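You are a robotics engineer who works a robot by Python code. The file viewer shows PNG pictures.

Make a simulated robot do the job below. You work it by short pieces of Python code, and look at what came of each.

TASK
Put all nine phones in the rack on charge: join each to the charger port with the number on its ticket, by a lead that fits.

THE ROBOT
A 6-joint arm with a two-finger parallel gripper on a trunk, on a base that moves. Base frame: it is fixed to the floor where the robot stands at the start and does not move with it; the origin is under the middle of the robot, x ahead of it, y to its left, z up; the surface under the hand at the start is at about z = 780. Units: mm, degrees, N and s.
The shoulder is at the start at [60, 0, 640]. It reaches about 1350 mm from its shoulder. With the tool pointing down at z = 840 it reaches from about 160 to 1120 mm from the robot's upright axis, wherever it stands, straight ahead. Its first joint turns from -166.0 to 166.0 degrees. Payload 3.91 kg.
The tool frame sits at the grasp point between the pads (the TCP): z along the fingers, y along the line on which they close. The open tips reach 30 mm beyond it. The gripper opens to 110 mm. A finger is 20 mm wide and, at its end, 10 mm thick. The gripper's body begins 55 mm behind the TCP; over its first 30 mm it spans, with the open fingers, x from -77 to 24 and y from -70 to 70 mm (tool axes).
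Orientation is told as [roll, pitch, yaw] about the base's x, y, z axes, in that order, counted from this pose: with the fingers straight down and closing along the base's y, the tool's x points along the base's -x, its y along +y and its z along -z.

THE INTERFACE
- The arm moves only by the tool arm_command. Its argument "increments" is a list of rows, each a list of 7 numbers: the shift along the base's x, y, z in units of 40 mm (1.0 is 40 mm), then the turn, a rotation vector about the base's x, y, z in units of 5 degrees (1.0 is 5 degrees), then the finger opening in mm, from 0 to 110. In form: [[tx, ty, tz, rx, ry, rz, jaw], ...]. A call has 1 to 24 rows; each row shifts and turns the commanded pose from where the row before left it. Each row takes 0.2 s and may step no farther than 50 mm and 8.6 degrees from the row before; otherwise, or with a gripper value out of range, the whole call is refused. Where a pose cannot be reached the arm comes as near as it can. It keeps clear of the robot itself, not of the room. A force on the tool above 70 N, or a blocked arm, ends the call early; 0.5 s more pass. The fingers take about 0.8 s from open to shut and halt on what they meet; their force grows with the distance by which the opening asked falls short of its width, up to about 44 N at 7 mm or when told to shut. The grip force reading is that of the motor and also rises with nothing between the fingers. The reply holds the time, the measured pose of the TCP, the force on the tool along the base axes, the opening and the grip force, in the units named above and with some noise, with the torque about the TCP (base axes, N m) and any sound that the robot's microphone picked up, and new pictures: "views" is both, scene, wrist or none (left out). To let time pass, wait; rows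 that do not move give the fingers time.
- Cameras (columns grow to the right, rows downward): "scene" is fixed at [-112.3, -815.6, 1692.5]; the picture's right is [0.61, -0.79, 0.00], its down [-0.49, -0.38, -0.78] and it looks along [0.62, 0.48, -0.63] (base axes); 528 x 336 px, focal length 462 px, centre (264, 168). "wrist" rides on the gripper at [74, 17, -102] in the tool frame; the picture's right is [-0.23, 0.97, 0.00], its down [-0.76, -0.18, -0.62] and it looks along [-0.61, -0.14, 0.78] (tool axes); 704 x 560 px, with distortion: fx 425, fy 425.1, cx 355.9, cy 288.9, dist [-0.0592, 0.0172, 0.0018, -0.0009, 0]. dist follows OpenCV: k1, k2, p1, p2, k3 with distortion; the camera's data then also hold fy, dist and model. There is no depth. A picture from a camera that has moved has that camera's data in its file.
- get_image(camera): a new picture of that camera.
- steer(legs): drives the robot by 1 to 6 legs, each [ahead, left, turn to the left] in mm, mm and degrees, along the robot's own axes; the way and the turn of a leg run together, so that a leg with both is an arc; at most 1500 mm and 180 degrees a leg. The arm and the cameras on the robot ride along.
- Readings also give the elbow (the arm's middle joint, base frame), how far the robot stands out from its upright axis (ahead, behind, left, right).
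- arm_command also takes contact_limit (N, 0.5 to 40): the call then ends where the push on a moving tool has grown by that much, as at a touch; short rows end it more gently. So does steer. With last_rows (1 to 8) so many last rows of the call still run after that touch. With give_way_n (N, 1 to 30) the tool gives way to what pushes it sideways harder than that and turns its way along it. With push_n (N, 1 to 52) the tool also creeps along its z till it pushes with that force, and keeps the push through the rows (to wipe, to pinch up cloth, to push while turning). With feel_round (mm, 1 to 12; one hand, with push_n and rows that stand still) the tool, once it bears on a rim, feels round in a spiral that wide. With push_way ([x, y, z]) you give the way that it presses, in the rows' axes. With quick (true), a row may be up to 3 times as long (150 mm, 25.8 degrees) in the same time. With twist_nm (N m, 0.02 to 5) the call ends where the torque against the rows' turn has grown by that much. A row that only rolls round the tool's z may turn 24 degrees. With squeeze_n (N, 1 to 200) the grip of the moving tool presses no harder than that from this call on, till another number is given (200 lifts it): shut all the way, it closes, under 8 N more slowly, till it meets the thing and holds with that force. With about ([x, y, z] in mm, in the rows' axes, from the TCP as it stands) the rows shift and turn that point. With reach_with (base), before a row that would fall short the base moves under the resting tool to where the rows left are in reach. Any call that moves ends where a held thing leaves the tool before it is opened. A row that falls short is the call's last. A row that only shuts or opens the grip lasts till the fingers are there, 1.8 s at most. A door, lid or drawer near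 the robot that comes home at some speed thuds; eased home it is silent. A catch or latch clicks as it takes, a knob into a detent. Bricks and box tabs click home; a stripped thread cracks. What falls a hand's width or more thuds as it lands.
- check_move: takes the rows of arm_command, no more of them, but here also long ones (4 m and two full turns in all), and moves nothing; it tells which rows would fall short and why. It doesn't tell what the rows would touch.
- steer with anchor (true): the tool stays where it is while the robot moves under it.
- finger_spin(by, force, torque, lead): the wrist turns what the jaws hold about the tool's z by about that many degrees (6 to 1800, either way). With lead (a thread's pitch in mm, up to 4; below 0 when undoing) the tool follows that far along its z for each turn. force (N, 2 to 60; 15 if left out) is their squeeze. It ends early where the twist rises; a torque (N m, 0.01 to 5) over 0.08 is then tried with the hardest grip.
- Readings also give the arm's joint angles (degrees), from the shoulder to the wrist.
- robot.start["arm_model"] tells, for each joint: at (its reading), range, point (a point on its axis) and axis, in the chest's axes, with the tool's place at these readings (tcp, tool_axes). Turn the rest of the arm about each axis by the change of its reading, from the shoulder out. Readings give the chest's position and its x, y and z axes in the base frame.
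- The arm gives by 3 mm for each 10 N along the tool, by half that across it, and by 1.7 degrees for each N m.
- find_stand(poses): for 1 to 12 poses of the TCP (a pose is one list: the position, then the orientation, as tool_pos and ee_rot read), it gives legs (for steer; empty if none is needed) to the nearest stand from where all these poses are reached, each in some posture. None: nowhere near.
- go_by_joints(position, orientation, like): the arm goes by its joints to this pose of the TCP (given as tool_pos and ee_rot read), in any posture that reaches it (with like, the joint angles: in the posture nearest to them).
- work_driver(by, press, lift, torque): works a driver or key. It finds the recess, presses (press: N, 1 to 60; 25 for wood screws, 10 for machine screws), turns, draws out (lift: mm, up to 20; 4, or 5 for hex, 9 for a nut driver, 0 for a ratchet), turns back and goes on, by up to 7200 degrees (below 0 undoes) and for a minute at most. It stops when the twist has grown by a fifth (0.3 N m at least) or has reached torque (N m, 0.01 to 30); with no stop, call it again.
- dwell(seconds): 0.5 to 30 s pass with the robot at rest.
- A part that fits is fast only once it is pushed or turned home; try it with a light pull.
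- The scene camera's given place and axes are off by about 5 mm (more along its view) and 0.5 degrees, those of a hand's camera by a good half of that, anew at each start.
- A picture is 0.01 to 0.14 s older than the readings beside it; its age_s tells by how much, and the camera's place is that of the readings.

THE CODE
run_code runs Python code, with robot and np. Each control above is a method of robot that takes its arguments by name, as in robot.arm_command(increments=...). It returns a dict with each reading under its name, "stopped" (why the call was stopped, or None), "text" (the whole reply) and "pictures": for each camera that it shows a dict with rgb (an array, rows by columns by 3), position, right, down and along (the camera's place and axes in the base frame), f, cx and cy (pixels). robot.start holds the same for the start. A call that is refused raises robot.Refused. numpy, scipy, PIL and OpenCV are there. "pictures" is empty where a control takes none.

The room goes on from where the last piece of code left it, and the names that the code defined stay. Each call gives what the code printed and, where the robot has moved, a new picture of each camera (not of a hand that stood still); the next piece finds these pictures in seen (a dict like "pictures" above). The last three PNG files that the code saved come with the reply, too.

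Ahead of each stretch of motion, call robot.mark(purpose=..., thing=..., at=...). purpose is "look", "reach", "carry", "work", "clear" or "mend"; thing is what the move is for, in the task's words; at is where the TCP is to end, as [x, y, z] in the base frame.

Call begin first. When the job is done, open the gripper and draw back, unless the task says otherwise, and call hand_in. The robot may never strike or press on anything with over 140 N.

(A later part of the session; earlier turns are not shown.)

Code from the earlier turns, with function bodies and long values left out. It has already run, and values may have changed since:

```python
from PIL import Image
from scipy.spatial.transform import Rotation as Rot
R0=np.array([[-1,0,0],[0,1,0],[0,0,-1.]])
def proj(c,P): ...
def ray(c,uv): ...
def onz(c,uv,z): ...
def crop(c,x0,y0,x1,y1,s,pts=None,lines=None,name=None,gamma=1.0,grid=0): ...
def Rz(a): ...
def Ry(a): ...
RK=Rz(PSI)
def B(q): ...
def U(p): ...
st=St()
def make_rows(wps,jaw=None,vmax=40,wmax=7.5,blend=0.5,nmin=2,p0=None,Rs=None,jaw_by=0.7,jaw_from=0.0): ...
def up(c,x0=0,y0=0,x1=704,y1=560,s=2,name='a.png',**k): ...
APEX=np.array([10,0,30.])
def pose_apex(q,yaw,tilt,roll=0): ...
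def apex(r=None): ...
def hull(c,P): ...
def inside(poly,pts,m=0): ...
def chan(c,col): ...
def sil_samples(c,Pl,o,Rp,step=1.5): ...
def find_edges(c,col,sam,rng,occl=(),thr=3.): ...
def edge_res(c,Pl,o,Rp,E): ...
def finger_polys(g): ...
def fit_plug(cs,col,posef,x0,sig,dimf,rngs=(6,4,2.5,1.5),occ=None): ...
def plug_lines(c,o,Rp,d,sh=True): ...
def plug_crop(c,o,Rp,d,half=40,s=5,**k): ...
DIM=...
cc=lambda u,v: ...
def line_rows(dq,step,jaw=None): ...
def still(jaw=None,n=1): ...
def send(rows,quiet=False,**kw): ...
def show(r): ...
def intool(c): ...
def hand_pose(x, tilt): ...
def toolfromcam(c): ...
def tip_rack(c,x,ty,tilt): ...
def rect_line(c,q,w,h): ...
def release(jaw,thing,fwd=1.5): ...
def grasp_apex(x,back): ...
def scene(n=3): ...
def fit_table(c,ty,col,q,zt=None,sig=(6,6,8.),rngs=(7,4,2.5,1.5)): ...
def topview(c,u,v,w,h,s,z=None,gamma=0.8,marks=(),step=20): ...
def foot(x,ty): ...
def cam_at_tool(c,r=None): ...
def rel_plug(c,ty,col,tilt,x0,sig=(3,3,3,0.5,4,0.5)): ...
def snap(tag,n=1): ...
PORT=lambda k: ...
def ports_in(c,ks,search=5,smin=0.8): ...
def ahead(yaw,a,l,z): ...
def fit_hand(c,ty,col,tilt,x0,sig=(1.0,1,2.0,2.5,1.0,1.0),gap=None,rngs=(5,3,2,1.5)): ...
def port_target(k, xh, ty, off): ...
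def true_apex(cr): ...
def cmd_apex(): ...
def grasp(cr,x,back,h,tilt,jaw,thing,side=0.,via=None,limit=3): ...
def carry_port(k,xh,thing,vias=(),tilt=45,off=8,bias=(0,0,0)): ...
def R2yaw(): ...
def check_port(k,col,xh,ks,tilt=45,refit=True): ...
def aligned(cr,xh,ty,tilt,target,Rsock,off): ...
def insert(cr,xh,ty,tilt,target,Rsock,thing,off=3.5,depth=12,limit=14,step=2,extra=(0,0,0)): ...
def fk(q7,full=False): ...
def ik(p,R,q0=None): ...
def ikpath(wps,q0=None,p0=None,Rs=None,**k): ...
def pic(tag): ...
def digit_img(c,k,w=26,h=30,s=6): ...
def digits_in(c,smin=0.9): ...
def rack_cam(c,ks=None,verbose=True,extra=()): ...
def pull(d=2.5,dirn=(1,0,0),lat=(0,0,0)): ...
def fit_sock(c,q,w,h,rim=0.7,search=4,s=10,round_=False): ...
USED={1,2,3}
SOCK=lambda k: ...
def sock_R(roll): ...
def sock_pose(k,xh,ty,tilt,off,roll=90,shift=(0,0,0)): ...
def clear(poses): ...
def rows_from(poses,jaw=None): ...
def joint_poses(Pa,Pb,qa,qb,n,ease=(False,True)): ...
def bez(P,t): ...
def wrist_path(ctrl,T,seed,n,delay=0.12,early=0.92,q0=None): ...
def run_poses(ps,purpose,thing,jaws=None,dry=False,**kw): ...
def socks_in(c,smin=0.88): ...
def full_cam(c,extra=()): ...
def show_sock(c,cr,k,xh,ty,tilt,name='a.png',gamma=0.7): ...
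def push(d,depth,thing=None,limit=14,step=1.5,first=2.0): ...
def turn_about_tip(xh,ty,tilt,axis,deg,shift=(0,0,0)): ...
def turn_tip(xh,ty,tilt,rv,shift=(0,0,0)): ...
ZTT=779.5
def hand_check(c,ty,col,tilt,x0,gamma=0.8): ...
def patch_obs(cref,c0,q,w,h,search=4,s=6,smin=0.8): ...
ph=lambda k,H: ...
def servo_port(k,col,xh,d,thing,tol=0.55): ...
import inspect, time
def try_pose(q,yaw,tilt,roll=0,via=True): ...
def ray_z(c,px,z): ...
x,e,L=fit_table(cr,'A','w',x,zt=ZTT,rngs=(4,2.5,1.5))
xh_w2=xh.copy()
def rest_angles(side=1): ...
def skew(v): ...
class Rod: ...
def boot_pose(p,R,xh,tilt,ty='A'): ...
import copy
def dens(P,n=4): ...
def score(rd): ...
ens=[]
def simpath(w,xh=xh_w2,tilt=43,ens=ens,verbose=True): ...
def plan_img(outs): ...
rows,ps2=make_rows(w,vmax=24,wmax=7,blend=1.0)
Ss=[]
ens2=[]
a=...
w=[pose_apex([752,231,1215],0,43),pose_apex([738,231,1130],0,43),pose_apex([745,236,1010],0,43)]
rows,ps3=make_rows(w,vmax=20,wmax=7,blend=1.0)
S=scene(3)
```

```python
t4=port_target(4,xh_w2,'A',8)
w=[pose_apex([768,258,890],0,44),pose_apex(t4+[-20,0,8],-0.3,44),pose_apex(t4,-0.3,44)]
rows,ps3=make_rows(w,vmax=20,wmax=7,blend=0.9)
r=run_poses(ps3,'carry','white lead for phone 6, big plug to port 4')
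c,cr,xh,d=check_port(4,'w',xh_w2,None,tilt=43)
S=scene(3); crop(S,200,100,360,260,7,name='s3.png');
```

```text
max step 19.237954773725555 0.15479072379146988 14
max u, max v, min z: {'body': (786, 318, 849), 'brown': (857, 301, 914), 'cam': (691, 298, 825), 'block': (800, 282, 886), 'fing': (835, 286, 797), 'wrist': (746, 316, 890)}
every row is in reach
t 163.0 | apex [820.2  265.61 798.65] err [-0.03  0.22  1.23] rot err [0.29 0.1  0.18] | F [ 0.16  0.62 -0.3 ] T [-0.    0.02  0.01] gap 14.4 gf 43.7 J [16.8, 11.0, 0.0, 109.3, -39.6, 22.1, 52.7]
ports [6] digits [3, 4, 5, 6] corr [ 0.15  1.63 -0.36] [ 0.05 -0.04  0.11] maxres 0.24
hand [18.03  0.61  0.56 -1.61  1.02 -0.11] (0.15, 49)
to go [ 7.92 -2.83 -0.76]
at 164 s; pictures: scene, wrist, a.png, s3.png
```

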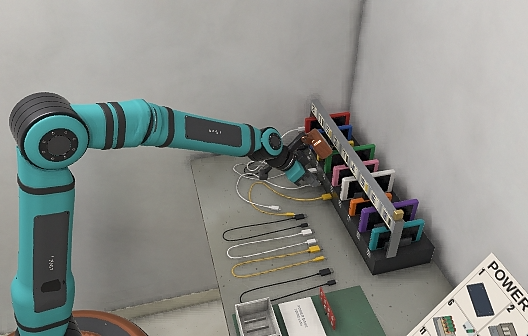

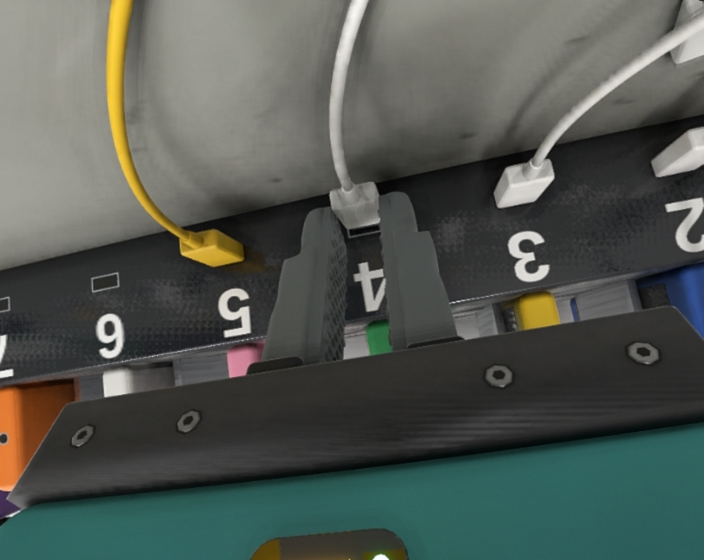

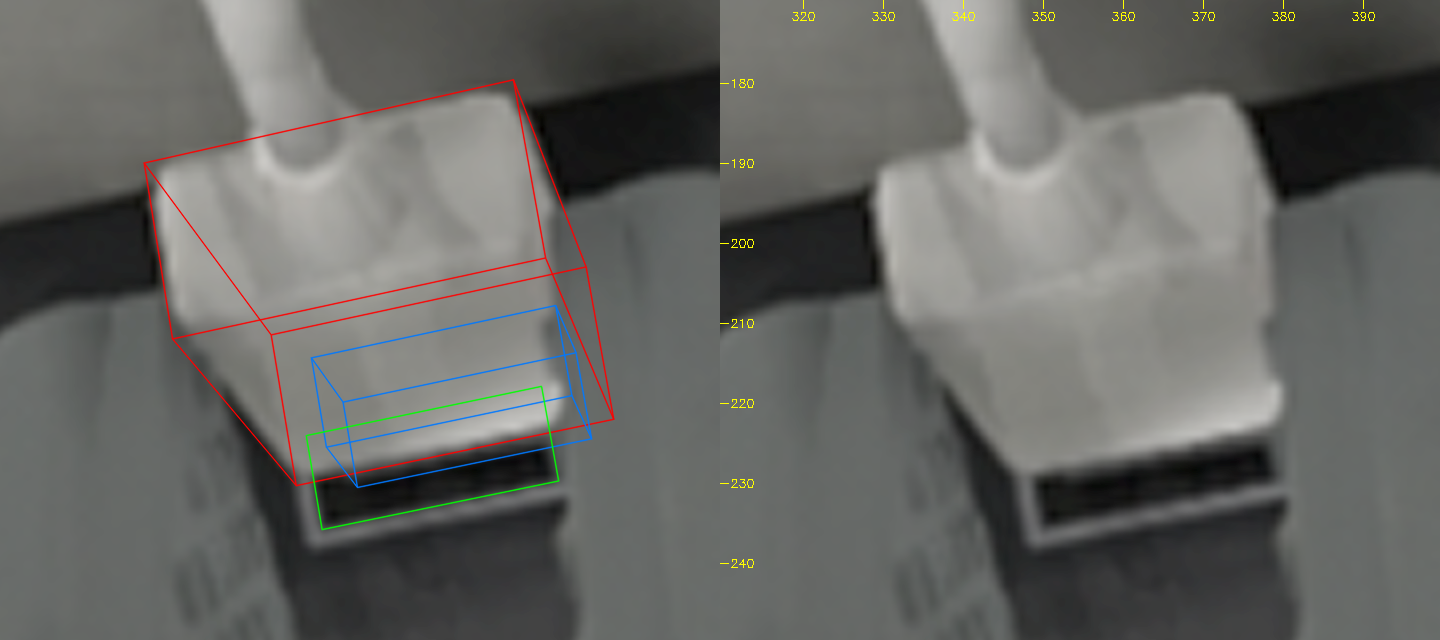

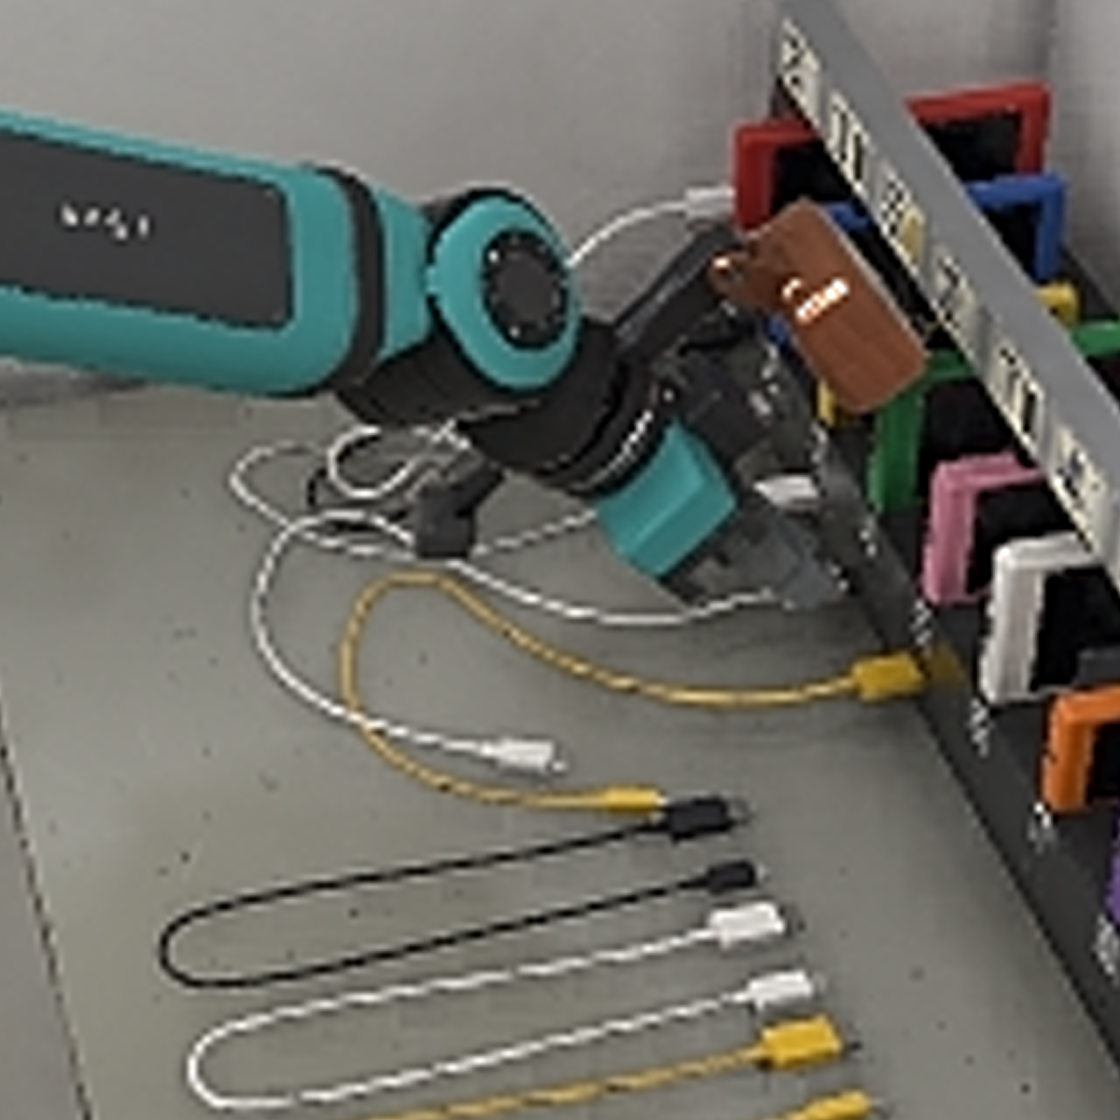

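```python
def conv(x,t0,t1):
    o,Rp=hand_pose(x,t0); G=(Ry(-t1)@R0).T; M=G.T@Rp; a=Rot.from_matrix(M).as_euler('ZYX',degrees=True)
    return np.r_[G.T@(o-APEX),-a[1],a[0],a[2]]
x45=conv(xh,43,45); print(x45, np.abs(hand_pose(x45,45)[1]-hand_pose(xh,43)[1]).max())
th='white lead for phone 6, big plug into port 4'
ok=servo_port(4,'w',x45,d,th)
if ok:
    robot.mark(purpose='work',thing='light pull on the plug in port 4',at=[float(a) for a in st.p])
    held=pull(); print('held',held)
```

```text
[18.    0.61  1.19  0.39  1.02 -0.14] 3.3306690738754696e-16
t 164.6 | apex [822.37 264.26 797.25] err [-1.78  1.68  0.59] rot err [0.29 0.1  0.28] | F [-2.19  1.23  0.8 ] T [0.02 0.01 0.04] gap 14.4 gf 44.4 J [17.1, 11.2, 0.0, 109.1, -38.9, 21.9, 51.9]
ports [6] digits [3, 5, 6] corr [0.51 1.45 1.  ] [ 0.08 -0.06  0.04] maxres 0.14
to go [ 5.37 -1.32 -0.75]
t 167.0 | apex [831.19 263.28 797.56] err [0.01 2.13 1.84] rot err [0.15 0.9  0.24] | F [-4.33  2.24  0.2 ] T [0.06 0.13 0.01] gap 14.4 gf 43.2 J [17.3, 11.9, 0.0, 107.9, -36.9, 22.8, 49.5]
    heard: snap | stopped in row 9: the force on the tool changed by as much as was asked; the commanded pose now lies on the row's line, as far along as the tool got
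moved [ 8.83 -0.99  0.31]
ports [6] digits [3, 5, 6] corr [-0.38  1.99  1.25] [-0.04 -0.08  0.04] maxres 0.25
snap to go [-2.57 -0.81 -0.95]
t 167.7 | apex [830.32 263.33 796.72] err [1.09 1.33 0.  ] rot err [ 0.14 -0.2   0.24] | F [3.46 2.88 0.2 ] T [ 0.08 -0.05  0.07] gap 14.4 gf 43.8 J [17.3, 11.7, 0.0, 108.4, -39.3, 21.8, 51.9]
    mean force: [5.99, 1.4, -0.29]
pull moved [-0.87  0.05 -0.84]
held False
at 168 s; pictures: scene, wrist, a.png
```

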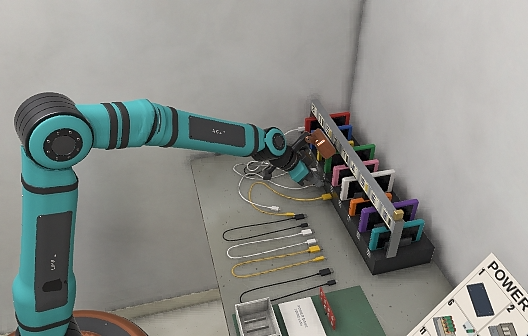

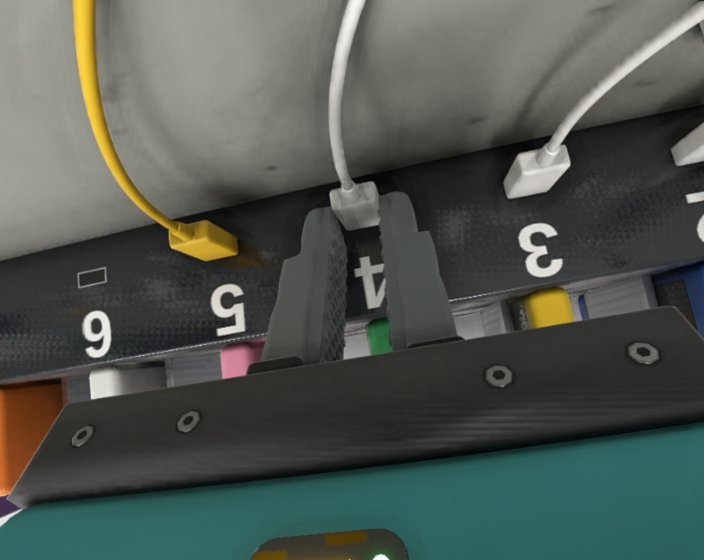

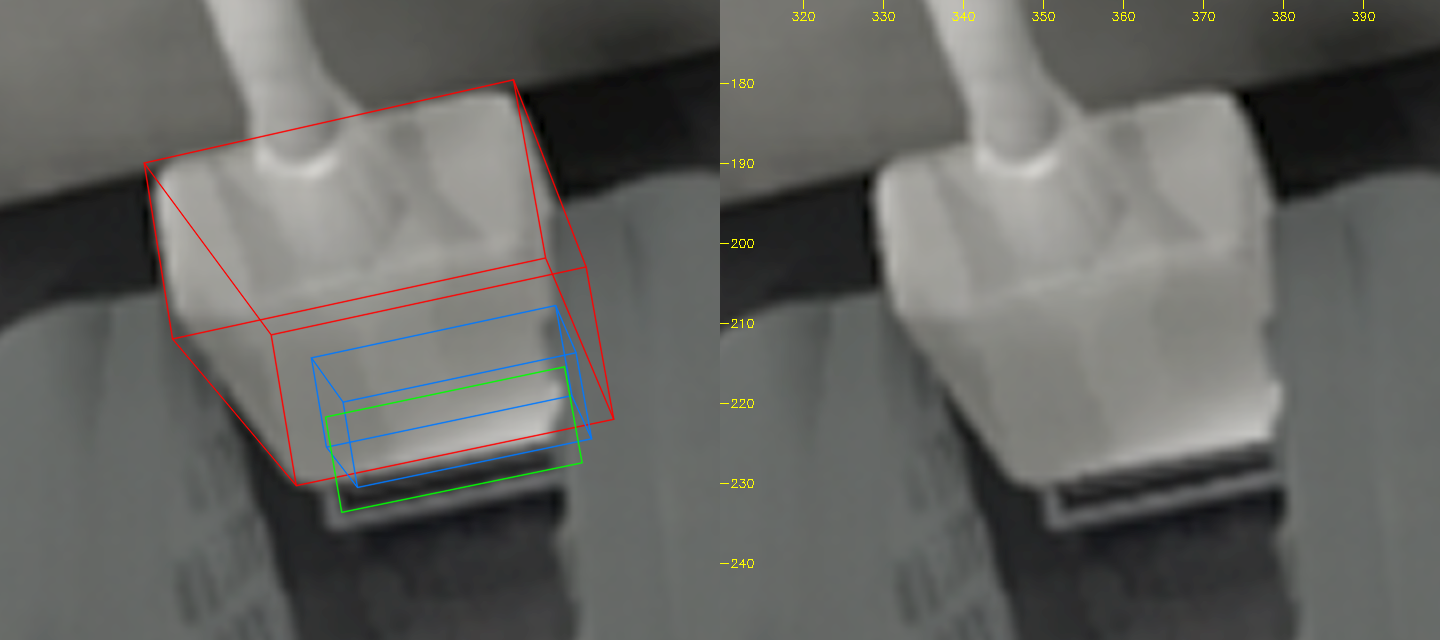

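```python
c=snap('port 4 pulled',4); cr=rack_cam(c); print('apex',true_apex(cr))
x2,e,E=fit_hand(c,'A','w',45,x45,sig=(2,0.6,1,2,0.7,0.7),rngs=(3,2,1.5,1.5)); print('hand',x2,e,'tip',tip_rack(cr,x2,'A',45)[0])
for k,col in ((5,'y'),(3,'w')):
    xx,e,L=fit_table(cr,'A',col,[854,PORT(k)[1],0],zt=PORT(k)[2]-3.8,sig=(6,1,2),rngs=(5,3,2,1.5)); print(k,xx,e)
for tag in ('k2A push3','w4A push','reseat push','reseat 2','port 5 push','port 4 push'):
    cc_=pic(tag)
    if 'r' in cc_:
        print(tag,'apex',true_apex(rack_cam(cc_,verbose=False)),cc_['r']['text'][:0])
up(c,140,110,600,330,4)
```

```text
ports [6] digits [3, 5, 6] corr [0.41 1.84 1.54] [ 0.09 -0.1   0.07] maxres 0.26
apex [830.78 265.23 798.29]
hand [19.03  0.44  1.47  2.38  0.89 -0.06] (0.11, 51) tip [858.02 265.8  799.77]
5 [853.47 204.04  -0.5 ] (0.29, 87)
3 [854.46 327.39  -1.7 ] (0.23, 95)
k2A push3 apex [837.99 451.14 797.26] 
w4A push apex [837.38 390.   798.19] 
reseat push apex [835.88 451.22 796.59] 
reseat 2 apex [834.01 389.63 796.96] 
port 5 push apex [835.26 203.98 796.57] 
port 4 push apex [830.85 265.26 798.83]
at 168 s; pictures: a.png
```

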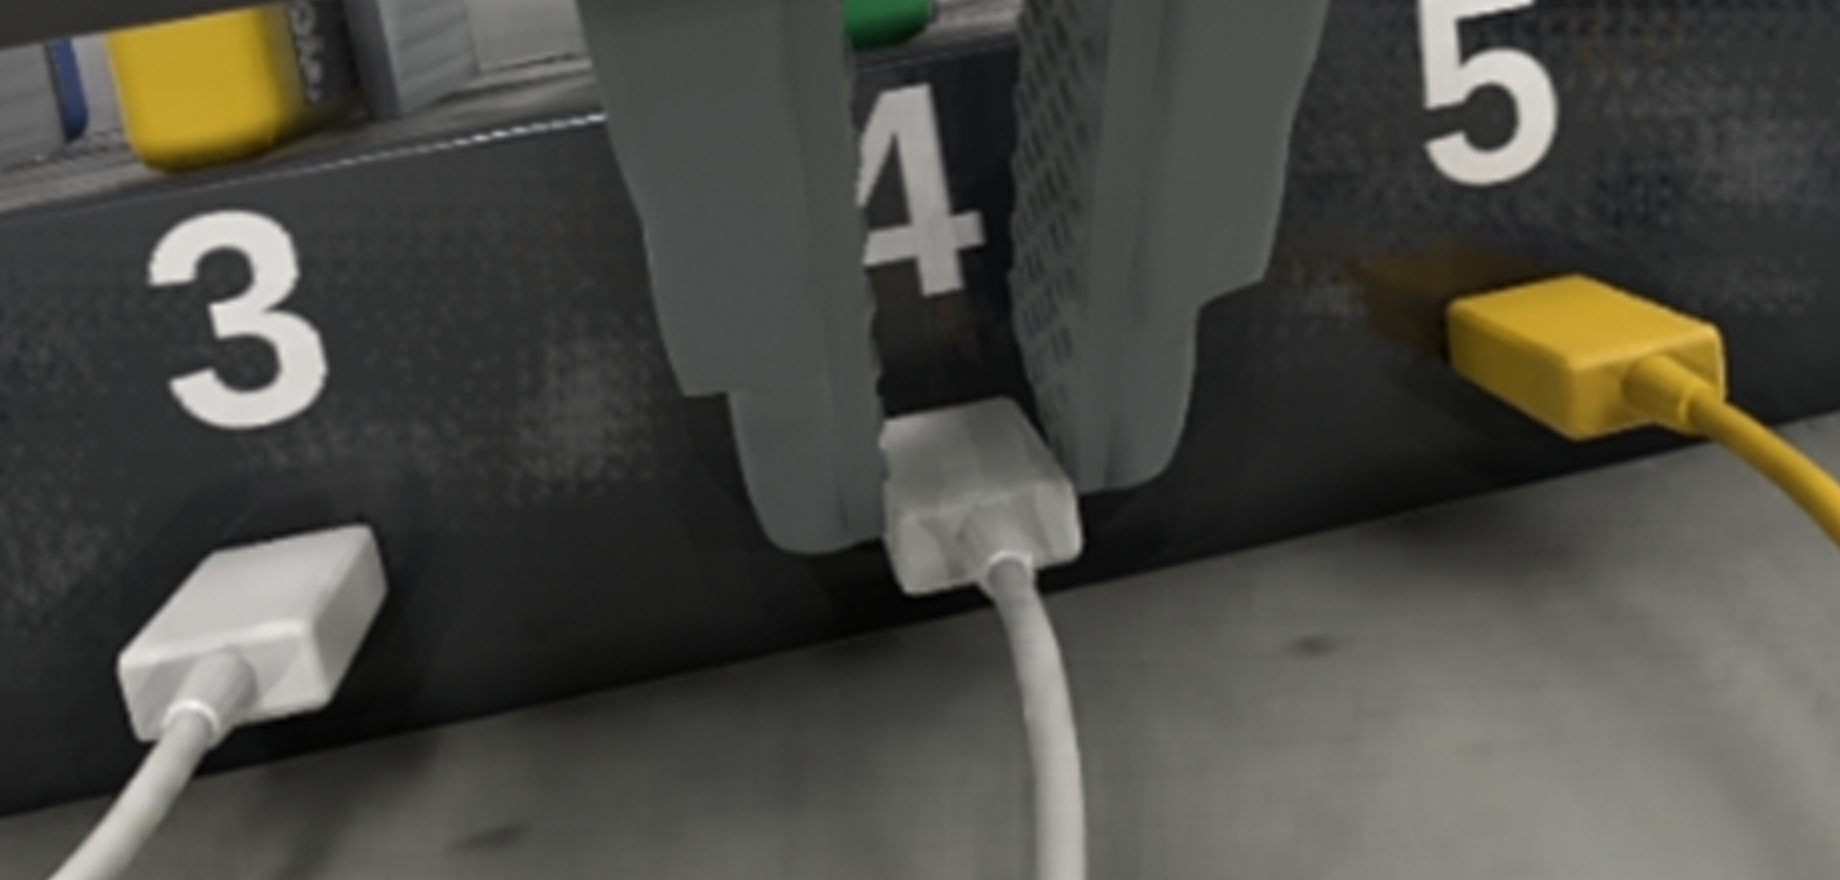

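```python
robot.mark(purpose='work',thing='press the white plug home in port 4',at=[float(a) for a in st.p+B([6,0,-0.6])])
a0=apex()
r=send(line_rows([3,0,-0.8],1.5)+line_rows([7,0,0],1.2),contact_limit=20); print(apex()-a0)
c=snap('port 4 push2',4); cr=rack_cam(c); print('apex',true_apex(cr))
x2,e,E=fit_hand(c,'A','w',45,x2,sig=(2,0.6,1,2,0.7,0.7),rngs=(3,2,1.5,1.5)); print('hand',x2,e,'tip',tip_rack(cr,x2,'A',45)[0])
```

```text
t 170.2 | apex [830.38 263.47 797.03] err [0.   1.55 1.3 ] rot err [0.  0.6 0.2] | F [-4.59  2.41  0.9 ] T [0.04 0.13 0.02] gap 14.4 gf 43.7 J [17.3, 11.9, 0.0, 107.9, -37.5, 22.7, 50.2]
    stopped in row 9: the force on the tool changed by as much as was asked; the commanded pose now lies on the row's line, as far along as the tool got
[0.06 0.14 0.31]
ports [6] digits [3, 5, 6] corr [0.45 1.78 1.63] [ 0.05 -0.1   0.05] maxres 0.28
apex [830.88 265.28 798.69]
hand [19.27  0.41  1.39  2.43  0.89  0.05] (0.12, 51) tip [858.39 265.79 799.71]
at 170 s; pictures: scene, wrist
```

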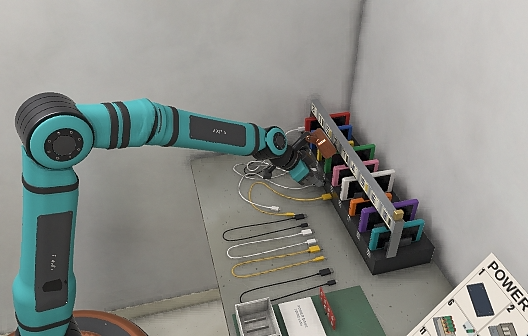

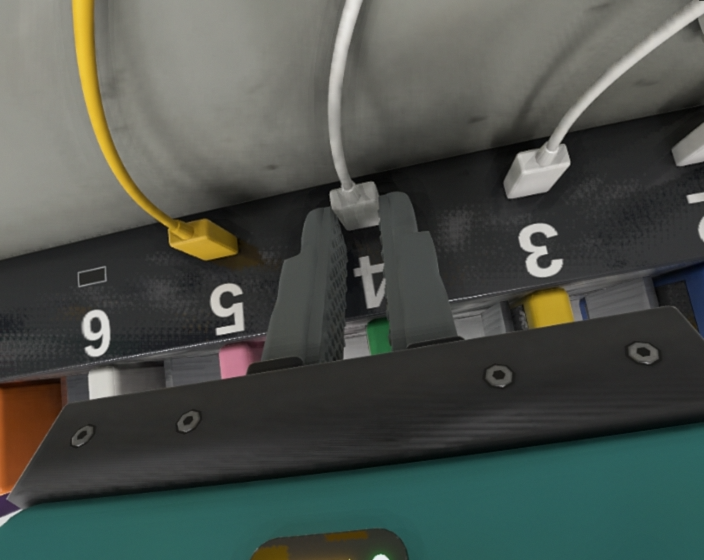

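```python
pf=lambda x:(B([x[0],x[1],PORT(4)[2]]),RK@Rz(x[2]))
for sc_ in (1.0,1.03):
    D=dict(DIM['A']); D['W']*=sc_; D['H']*=sc_
    xx,e,Es=fit_plug([cr],'w',pf,[853,265.2,0],np.array([6,1,1.]),lambda x:D,rngs=(3,2,1.5,1.5),occ=finger_polys(15)); print(sc_,xx,e)
y=pic('port 5 push')
Image.fromarray(np.hstack([crop(c,315,170,395,245,9,lines=plug_lines(cr,*pf(xx),DIM['A']),gamma=0.7),crop(y,315,170,395,245,9,gamma=0.7,grid=10),crop(c,315,170,395,245,9,gamma=0.7,grid=10)])).save('a.png')
```

```text
1.0 [853.05 265.15   0.39] (0.56, 50)
1.03 [853.29 265.39   1.  ] (0.37, 50)
at 170 s; pictures: none, as the robot has not moved
```

View a.png

```text
The path a.png is not an absolute path, it should start with `/`. Maybe you meant /a.png?
```

```python
Image.fromarray(np.hstack([crop(c,315,170,395,245,8,lines=plug_lines(cr,*pf(xx),DIM['A']),gamma=0.7),crop(y,315,170,395,245,8,gamma=0.7,grid=10),crop(c,315,170,395,245,8,gamma=0.7,grid=10)])).save('cmp.png')
```

```text
at 170 s; pictures: cmp.png
```

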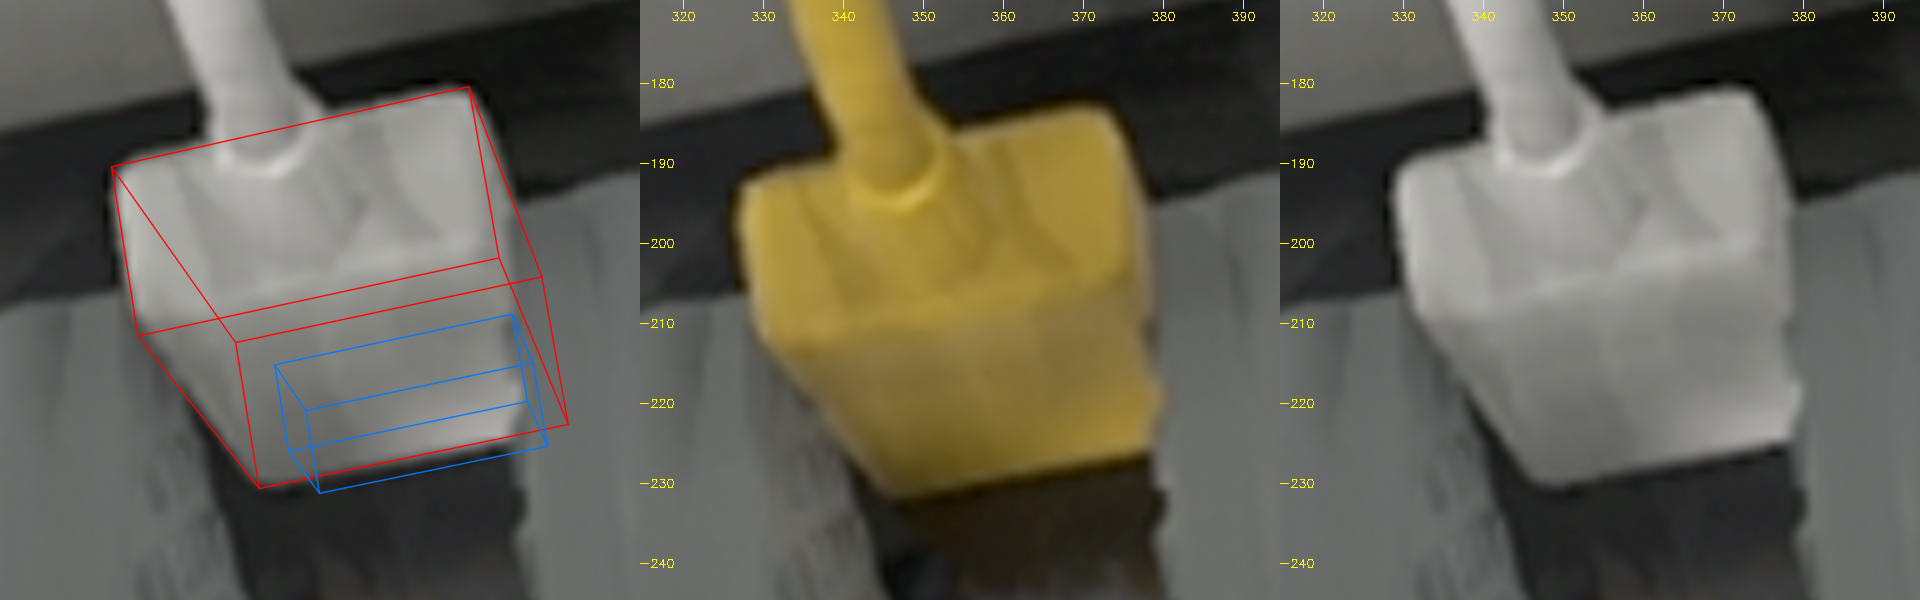

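```python
USED.add(4)
robot.mark(purpose='clear',thing='white plug in port 4',at=[float(a) for a in st.p])
r=send(still(25,2),quiet=True)
q=cmd_apex()
w=[pose_apex(q+[-14,0,14],0,44),pose_apex([780,310,850],5,36),pose_apex([768,350,850],10,34)]
rows,ps=make_rows(w,vmax=22,wmax=6,blend=0.8)
r=run_poses(ps,'reach','white lead from port 2, small plug for phone 4')
c=snap('w4s high',4); cr=full_cam(c); up(c,s=2)
S=scene(3); crop(S,200,100,360,260,7,name='s3.png');
```

```text
max step 20.89147700895112 2.775686772376466 8
max u, max v, min z: {'body': (791, 398, 853), 'brown': (862, 396, 917), 'cam': (696, 360, 829), 'block': (805, 365, 889), 'fing': (840, 373, 801), 'wrist': (751, 383, 894)}
every row is in reach
t 174.2 | apex [769.28 350.73 851.32] err [1.34 0.72 1.34] rot err [-0.02  0.1   0.1 ] | F [-0.4 -0.3  0.3] T [ 0.04  0.03 -0.01] gap 24.5 gf 0.0 J [11.1, 9.1, 0.0, 103.1, -15.3, 35.8, 26.0]
sockets [4, 5]
ports [] digits [1, 4, 5] corr [-1.11  0.46  0.31] [ 0.02 -0.05  0.06] maxres 0.24
at 174 s; pictures: scene, wrist, a.png, s3.png
```

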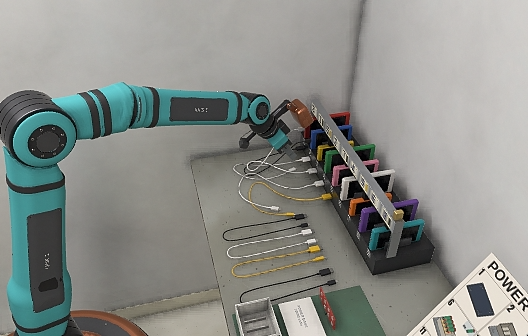

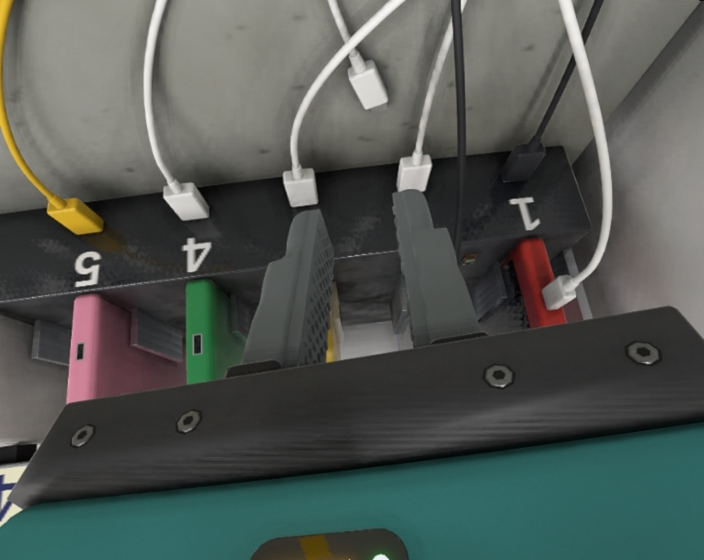

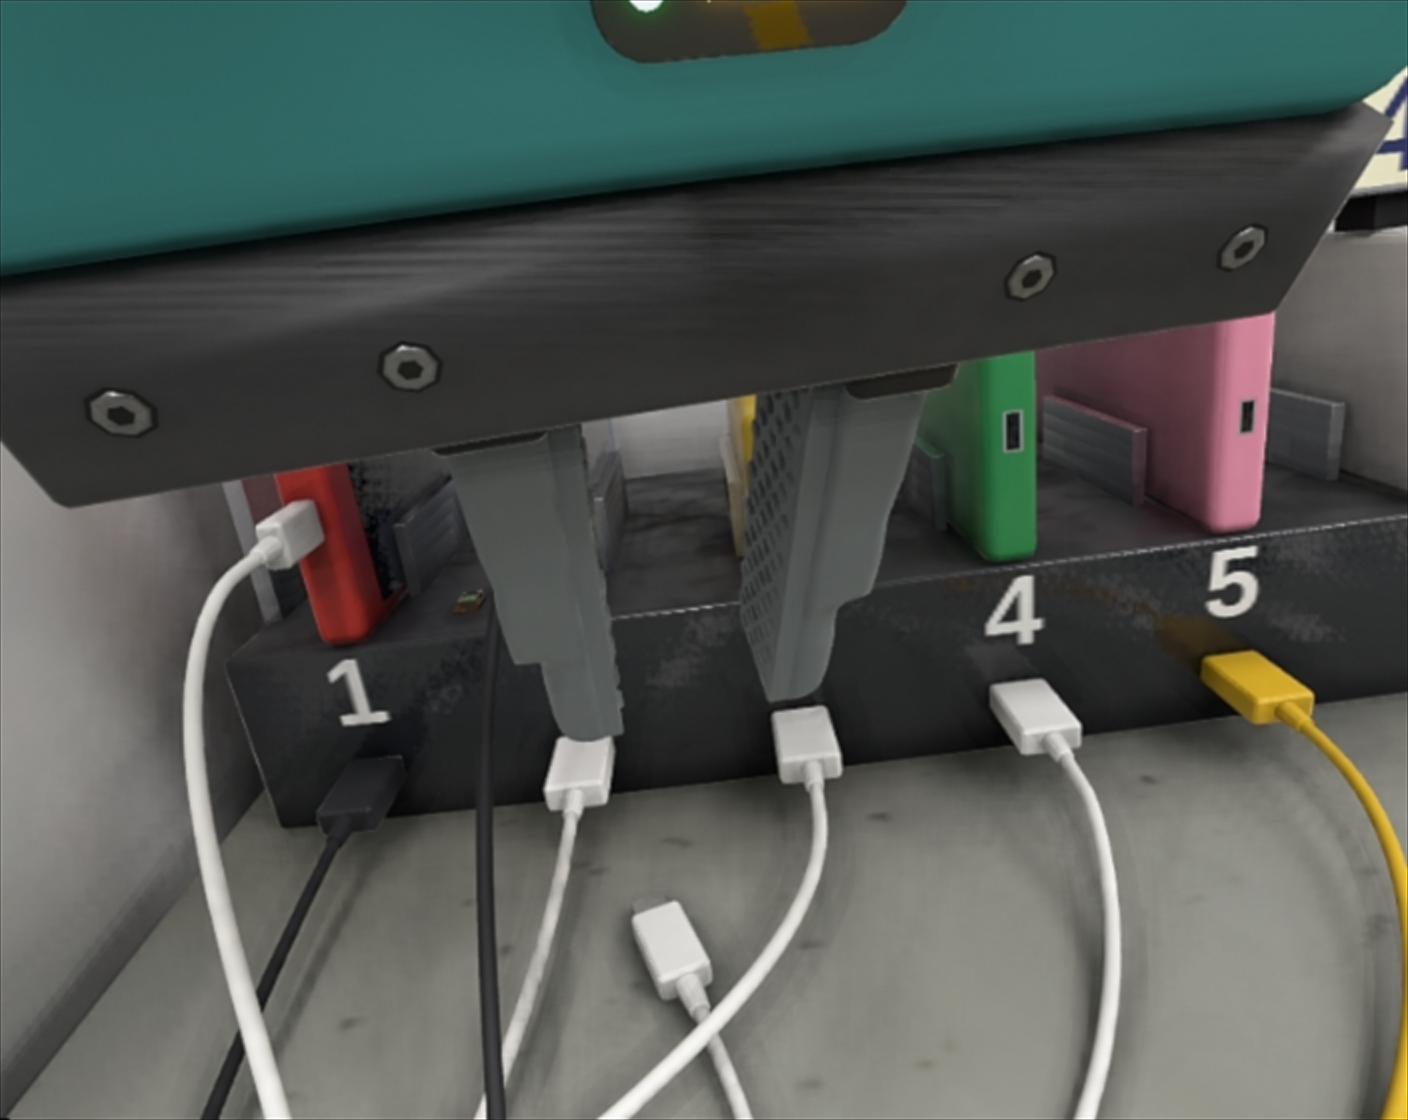

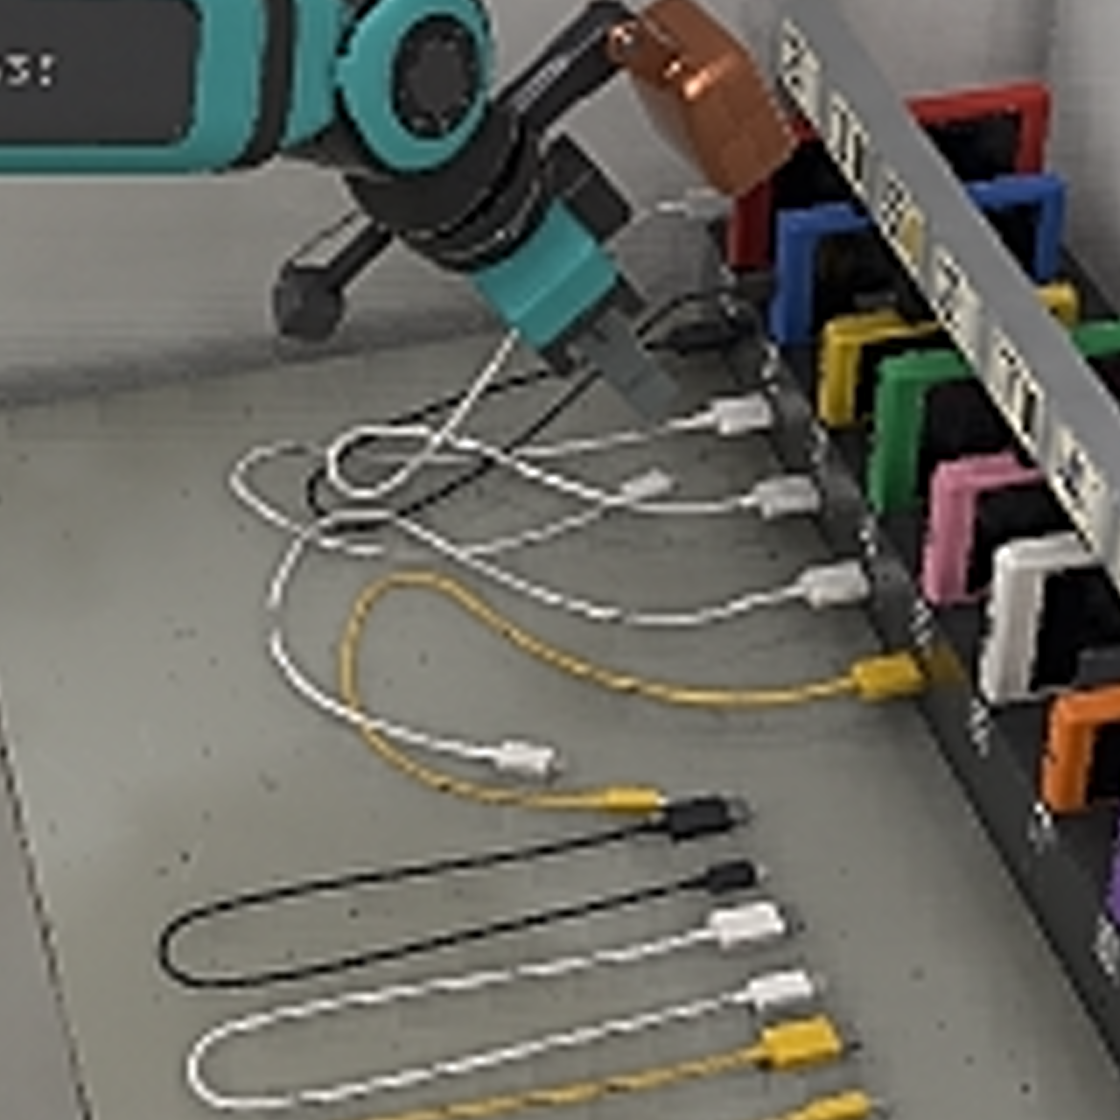

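```python
xx,e,L=fit_table(cr,'A','w',[854,PORT(4)[1],0],zt=PORT(4)[2]-3.8,sig=(6,1,2),rngs=(5,3,2,1.5)); print('port 4 plug',xx,e)
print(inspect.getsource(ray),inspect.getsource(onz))
p0=U(onz(cr,(376,107),ZTT+6.5)); print(p0)
x,e,L=fit_table(cr,'C','w',[p0[0],p0[1],22],zt=ZTT); print(x,e)
def tri_line(c1,L1,c2,L2,zr=(779,900)):
    L2=dens(np.c_[np.array(L2,float),np.zeros(len(L2))],20)[:,:2]; out=[]
    for px in L1:
        zs=np.arange(*zr,0.5); Q=np.array([onz(c1,px,z) for z in zs]); d=np.linalg.norm(proj(c2,Q)[:,None]-L2[None],axis=2).min(1); i=d.argmin(); out.append(np.r_[U(Q[i]),d[i]])
    return np.array(out)
W=lambda pts:[((704-a/2-0.5),(560-b/2-0.5)) for a,b in pts]
SS=lambda pts,x0=200,y0=100,s=7:[(a/s+x0-0.43,b/s+y0-0.43) for a,b in pts]
w3leg=tri_line(cr,W([(820,820),(810,900),(770,970),(710,1030),(650,1078),(605,1118)]),S,SS([(750,503),(700,508),(650,505),(600,494),(560,478),(510,455),(460,438),(410,430)]),zr=(779,850)); print(w3leg)
k2leg=tri_line(cr,W([(490,640),(485,750),(485,900),(490,1000),(497,1118)]),S,SS([(700,293),(665,305),(640,332),(600,375),(550,420),(490,470),(440,500),(380,525)]),zr=(779,885)); print(k2leg)
Image.fromarray(topview(cr,790,360,160,130,7,marks=[foot(x,'C'),w3leg[:,:2],k2leg[:,:2]])).save('a.png')
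```

```text
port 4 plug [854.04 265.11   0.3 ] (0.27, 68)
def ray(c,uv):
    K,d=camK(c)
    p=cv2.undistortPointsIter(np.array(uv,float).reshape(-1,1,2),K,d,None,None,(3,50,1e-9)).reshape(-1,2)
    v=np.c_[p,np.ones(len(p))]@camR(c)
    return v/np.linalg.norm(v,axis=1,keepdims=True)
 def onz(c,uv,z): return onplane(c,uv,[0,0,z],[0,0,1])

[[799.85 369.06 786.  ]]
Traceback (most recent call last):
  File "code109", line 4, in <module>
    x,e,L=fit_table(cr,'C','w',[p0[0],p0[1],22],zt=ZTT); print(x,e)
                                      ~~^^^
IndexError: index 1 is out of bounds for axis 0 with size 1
at 174 s; pictures: none, as the robot has not moved
```

```python
x,e,L=fit_table(cr,'C','w',[799.8,369,22],zt=ZTT); print(x,e)
def tri_line(c1,L1,c2,L2,zr=(779,900)):
    L2=dens(np.c_[np.array(L2,float),np.zeros(len(L2))],20)[:,:2]; out=[]
    for px in L1:
        zs=np.arange(*zr,0.5); Q=np.array([onz(c1,px,z)[0] for z in zs]); d=np.linalg.norm(proj(c2,Q)[:,None]-L2[None],axis=2).min(1); i=d.argmin(); out.append(np.r_[U(Q[i]),d[i]])
    return np.array(out)
W=lambda pts:[((704-a/2-0.5),(560-b/2-0.5)) for a,b in pts]
SS=lambda pts,x0=200,y0=100,s=7:[(a/s+x0-0.43,b/s+y0-0.43) for a,b in pts]
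w3leg=tri_line(cr,W([(820,820),(810,900),(770,970),(710,1030),(650,1078),(605,1118)]),S,SS([(750,503),(700,508),(650,505),(600,494),(560,478),(510,455),(460,438),(410,430)]),zr=(779,850)); print(w3leg)
k2leg=tri_line(cr,W([(490,640),(485,750),(485,900),(490,1000),(497,1118)]),S,SS([(700,293),(665,305),(640,332),(600,375),(550,420),(490,470),(440,500),(380,525)]),zr=(779,885)); print(k2leg)
Image.fromarray(topview(cr,790,360,160,130,7,marks=[foot(x,'C'),w3leg[:,:2],k2leg[:,:2]])).save('tv.png')
```

```text
[799.42 369.14  19.52] (0.19, 69)
[[808.28 328.35 798.     0.1 ]
 [779.62 334.47 800.5    0.07]
 [760.23 344.23 803.     0.09]
 [746.89 355.34 805.     0.02]
 [738.57 365.06 805.5    0.03]
 [730.9  371.27 807.5    0.06]]
[[798.57 392.58 858.     0.13]
 [785.32 394.37 840.5    0.16]
 [765.54 394.2  821.     0.16]
 [752.55 392.76 810.5    0.13]
 [737.97 390.69 800.5    0.21]]
at 174 s; pictures: tv.png
```

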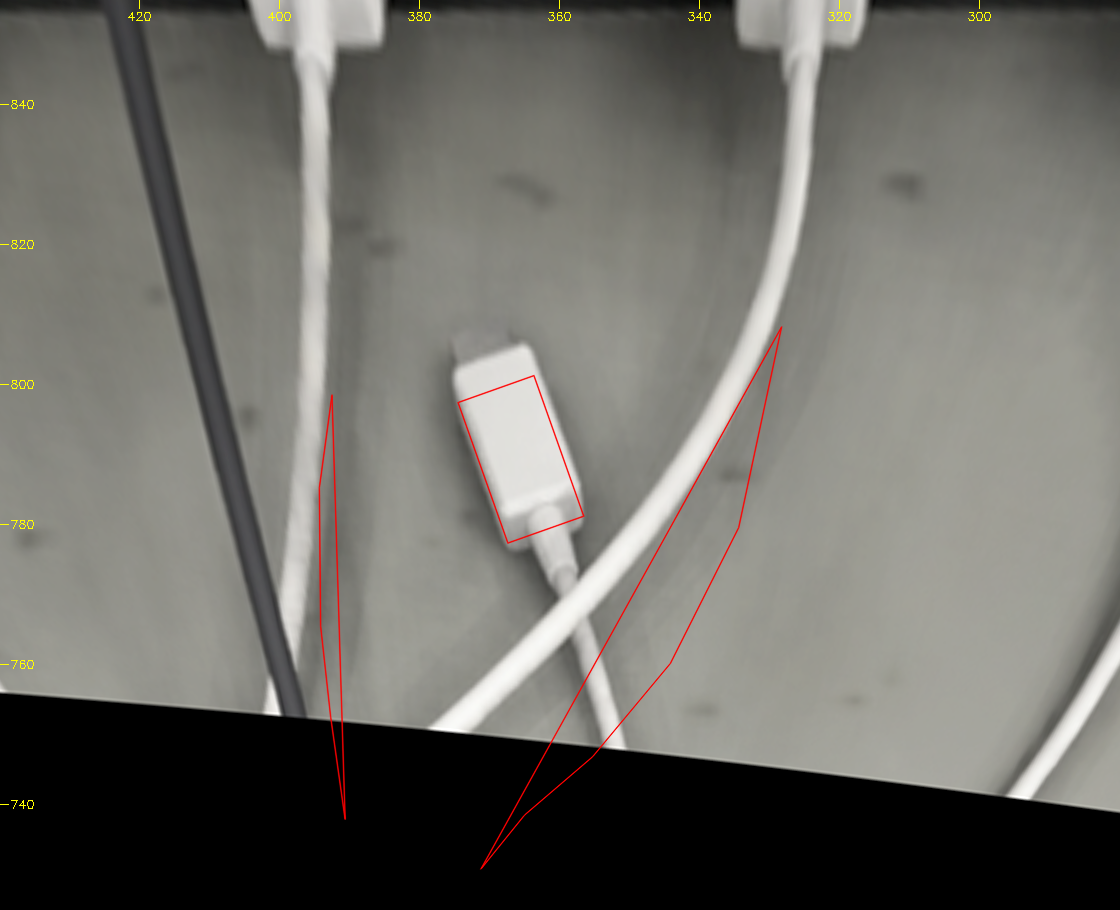

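```python
def hover_fit(x,ty,col,tilt,back,jaw,thing,vias=(),up_=20,bk=3,vmax=18,wmax=6,tag='pre'):
    g=grasp_apex(x,back); g[2]=ZTT+1.5
    w=list(vias)+[pose_apex(g+ahead(x[2],-bk,0,up_),x[2],tilt)]
    rows,ps=make_rows(w,vmax=vmax,wmax=wmax,blend=0.9)
    r=run_poses(ps,'reach',thing,jaws=[jaw]*len(ps))
    if r is None: return None
    c=snap(thing[:20]+tag,4); cr=full_cam(c)
    x2,e,L=fit_table(cr,ty,col,x,zt=ZTT); print('plug',x2,e,'apex',true_apex(cr),'cmd',cmd_apex())
    up(c,270,90,450,250,6,lines=L,gamma=0.8)
    return c,cr,x2
x_w4=x.copy()
c,cr,x=hover_fit(x_w4,'C','w',54,16,18.5,'white lead from port 2, small plug for phone 4',vias=[pose_apex([782,361,825],17,47)],bk=0)
```

```text
max step 13.348166830988816 5.380229188850713 6
max u, max v, min z: {'body': (759, 399, 840), 'brown': (832, 402, 917), 'cam': (655, 359, 802), 'block': (768, 368, 881), 'fing': (802, 387, 801), 'wrist': (721, 382, 869)}
every row is in reach
t 176.7 | apex [786.63 363.2  802.51] err [ 2.26 -0.61  1.48] rot err [ 0.14 -0.06 -0.16] | F [-0.2  0.1 -0.1] T [0.   0.01 0.  ] gap 18.5 gf 0.1 J [12.0, 9.2, 0.0, 114.7, -65.8, 4.9, 69.1]
sockets []
ports [] digits [1, 4] corr [-0.97  0.28 -0.9 ] [0.   0.06 0.05] maxres 0.09
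plug [800.46 370.6   21.74] (0.46, 45) apex [785.63 363.5  801.58] cmd [784.33 363.79 801.  ]
at 177 s; pictures: scene, wrist, a.png
```

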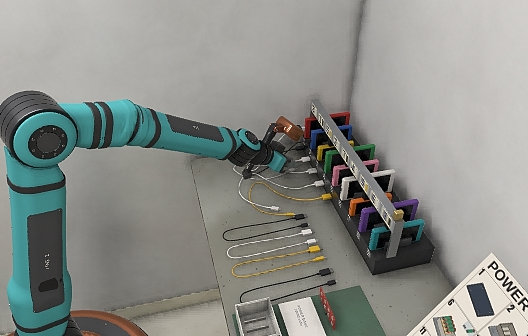

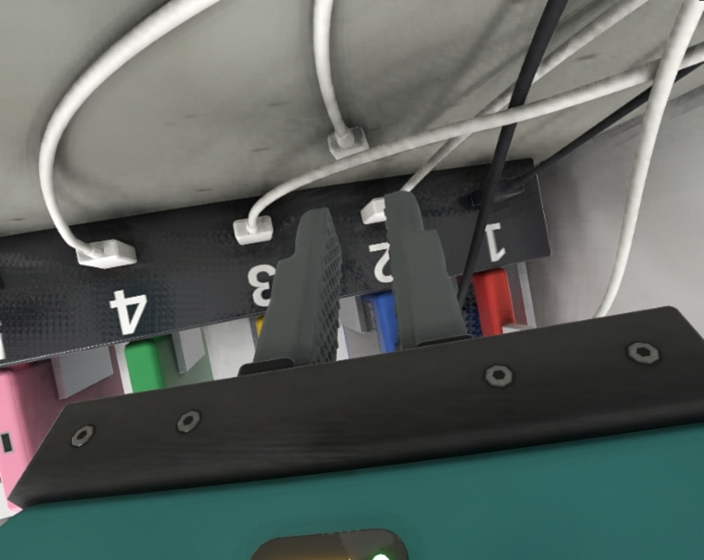

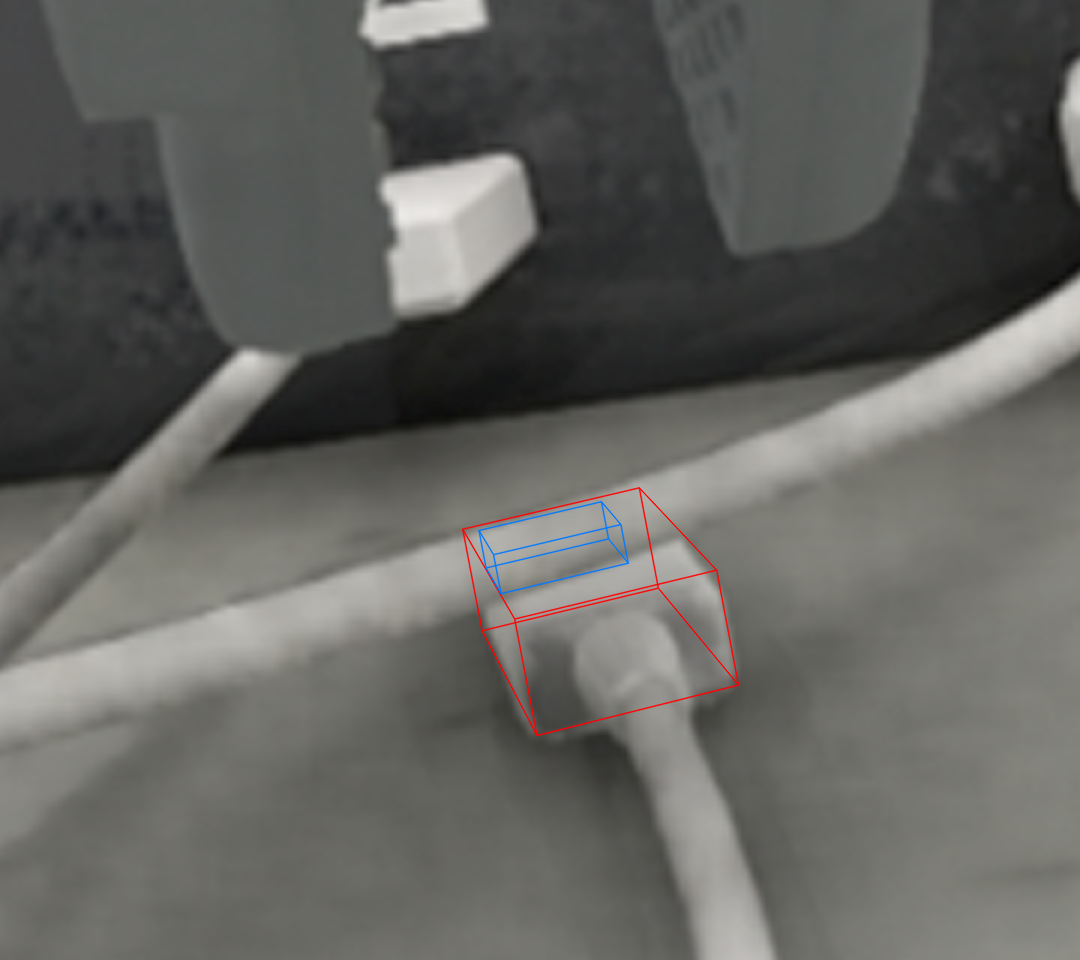

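```python
x=np.array([799.7,369.5,20.0])
th='white lead from port 2, small plug for phone 4'
r=grasp(cr,x,16,1.3,54,18.5,th)
c=snap('w4s low',3); cr=full_cam(c); print('apex',true_apex(cr),'want',grasp_apex(x,16))
up(c,290,150,420,260,8,lines=plug_lines(cr,B([x[0],x[1],ZTT+3.25]),RK@Rz(x[2]),DIM['C']),gamma=0.8)
```

```text
t 178.6 | apex [784.42 365.85 779.61] err [ 1.16  1.5  -0.54] rot err [0.04 0.23 0.06] | F [-0.34  0.12  0.9 ] T [-0.01 -0.01  0.06] gap 18.5 gf 0.0 J [12.1, 10.1, 0.0, 115.9, -90.3, 4.1, 93.4]
sockets []
ports [] digits [4] corr [-0.57 -1.35  0.93] [-0.05 -0.07 -0.13] maxres 0.07
apex [783.89 364.44 780.56] want [784.66 364.03 779.6 ]
at 179 s; pictures: scene, wrist, a.png
```

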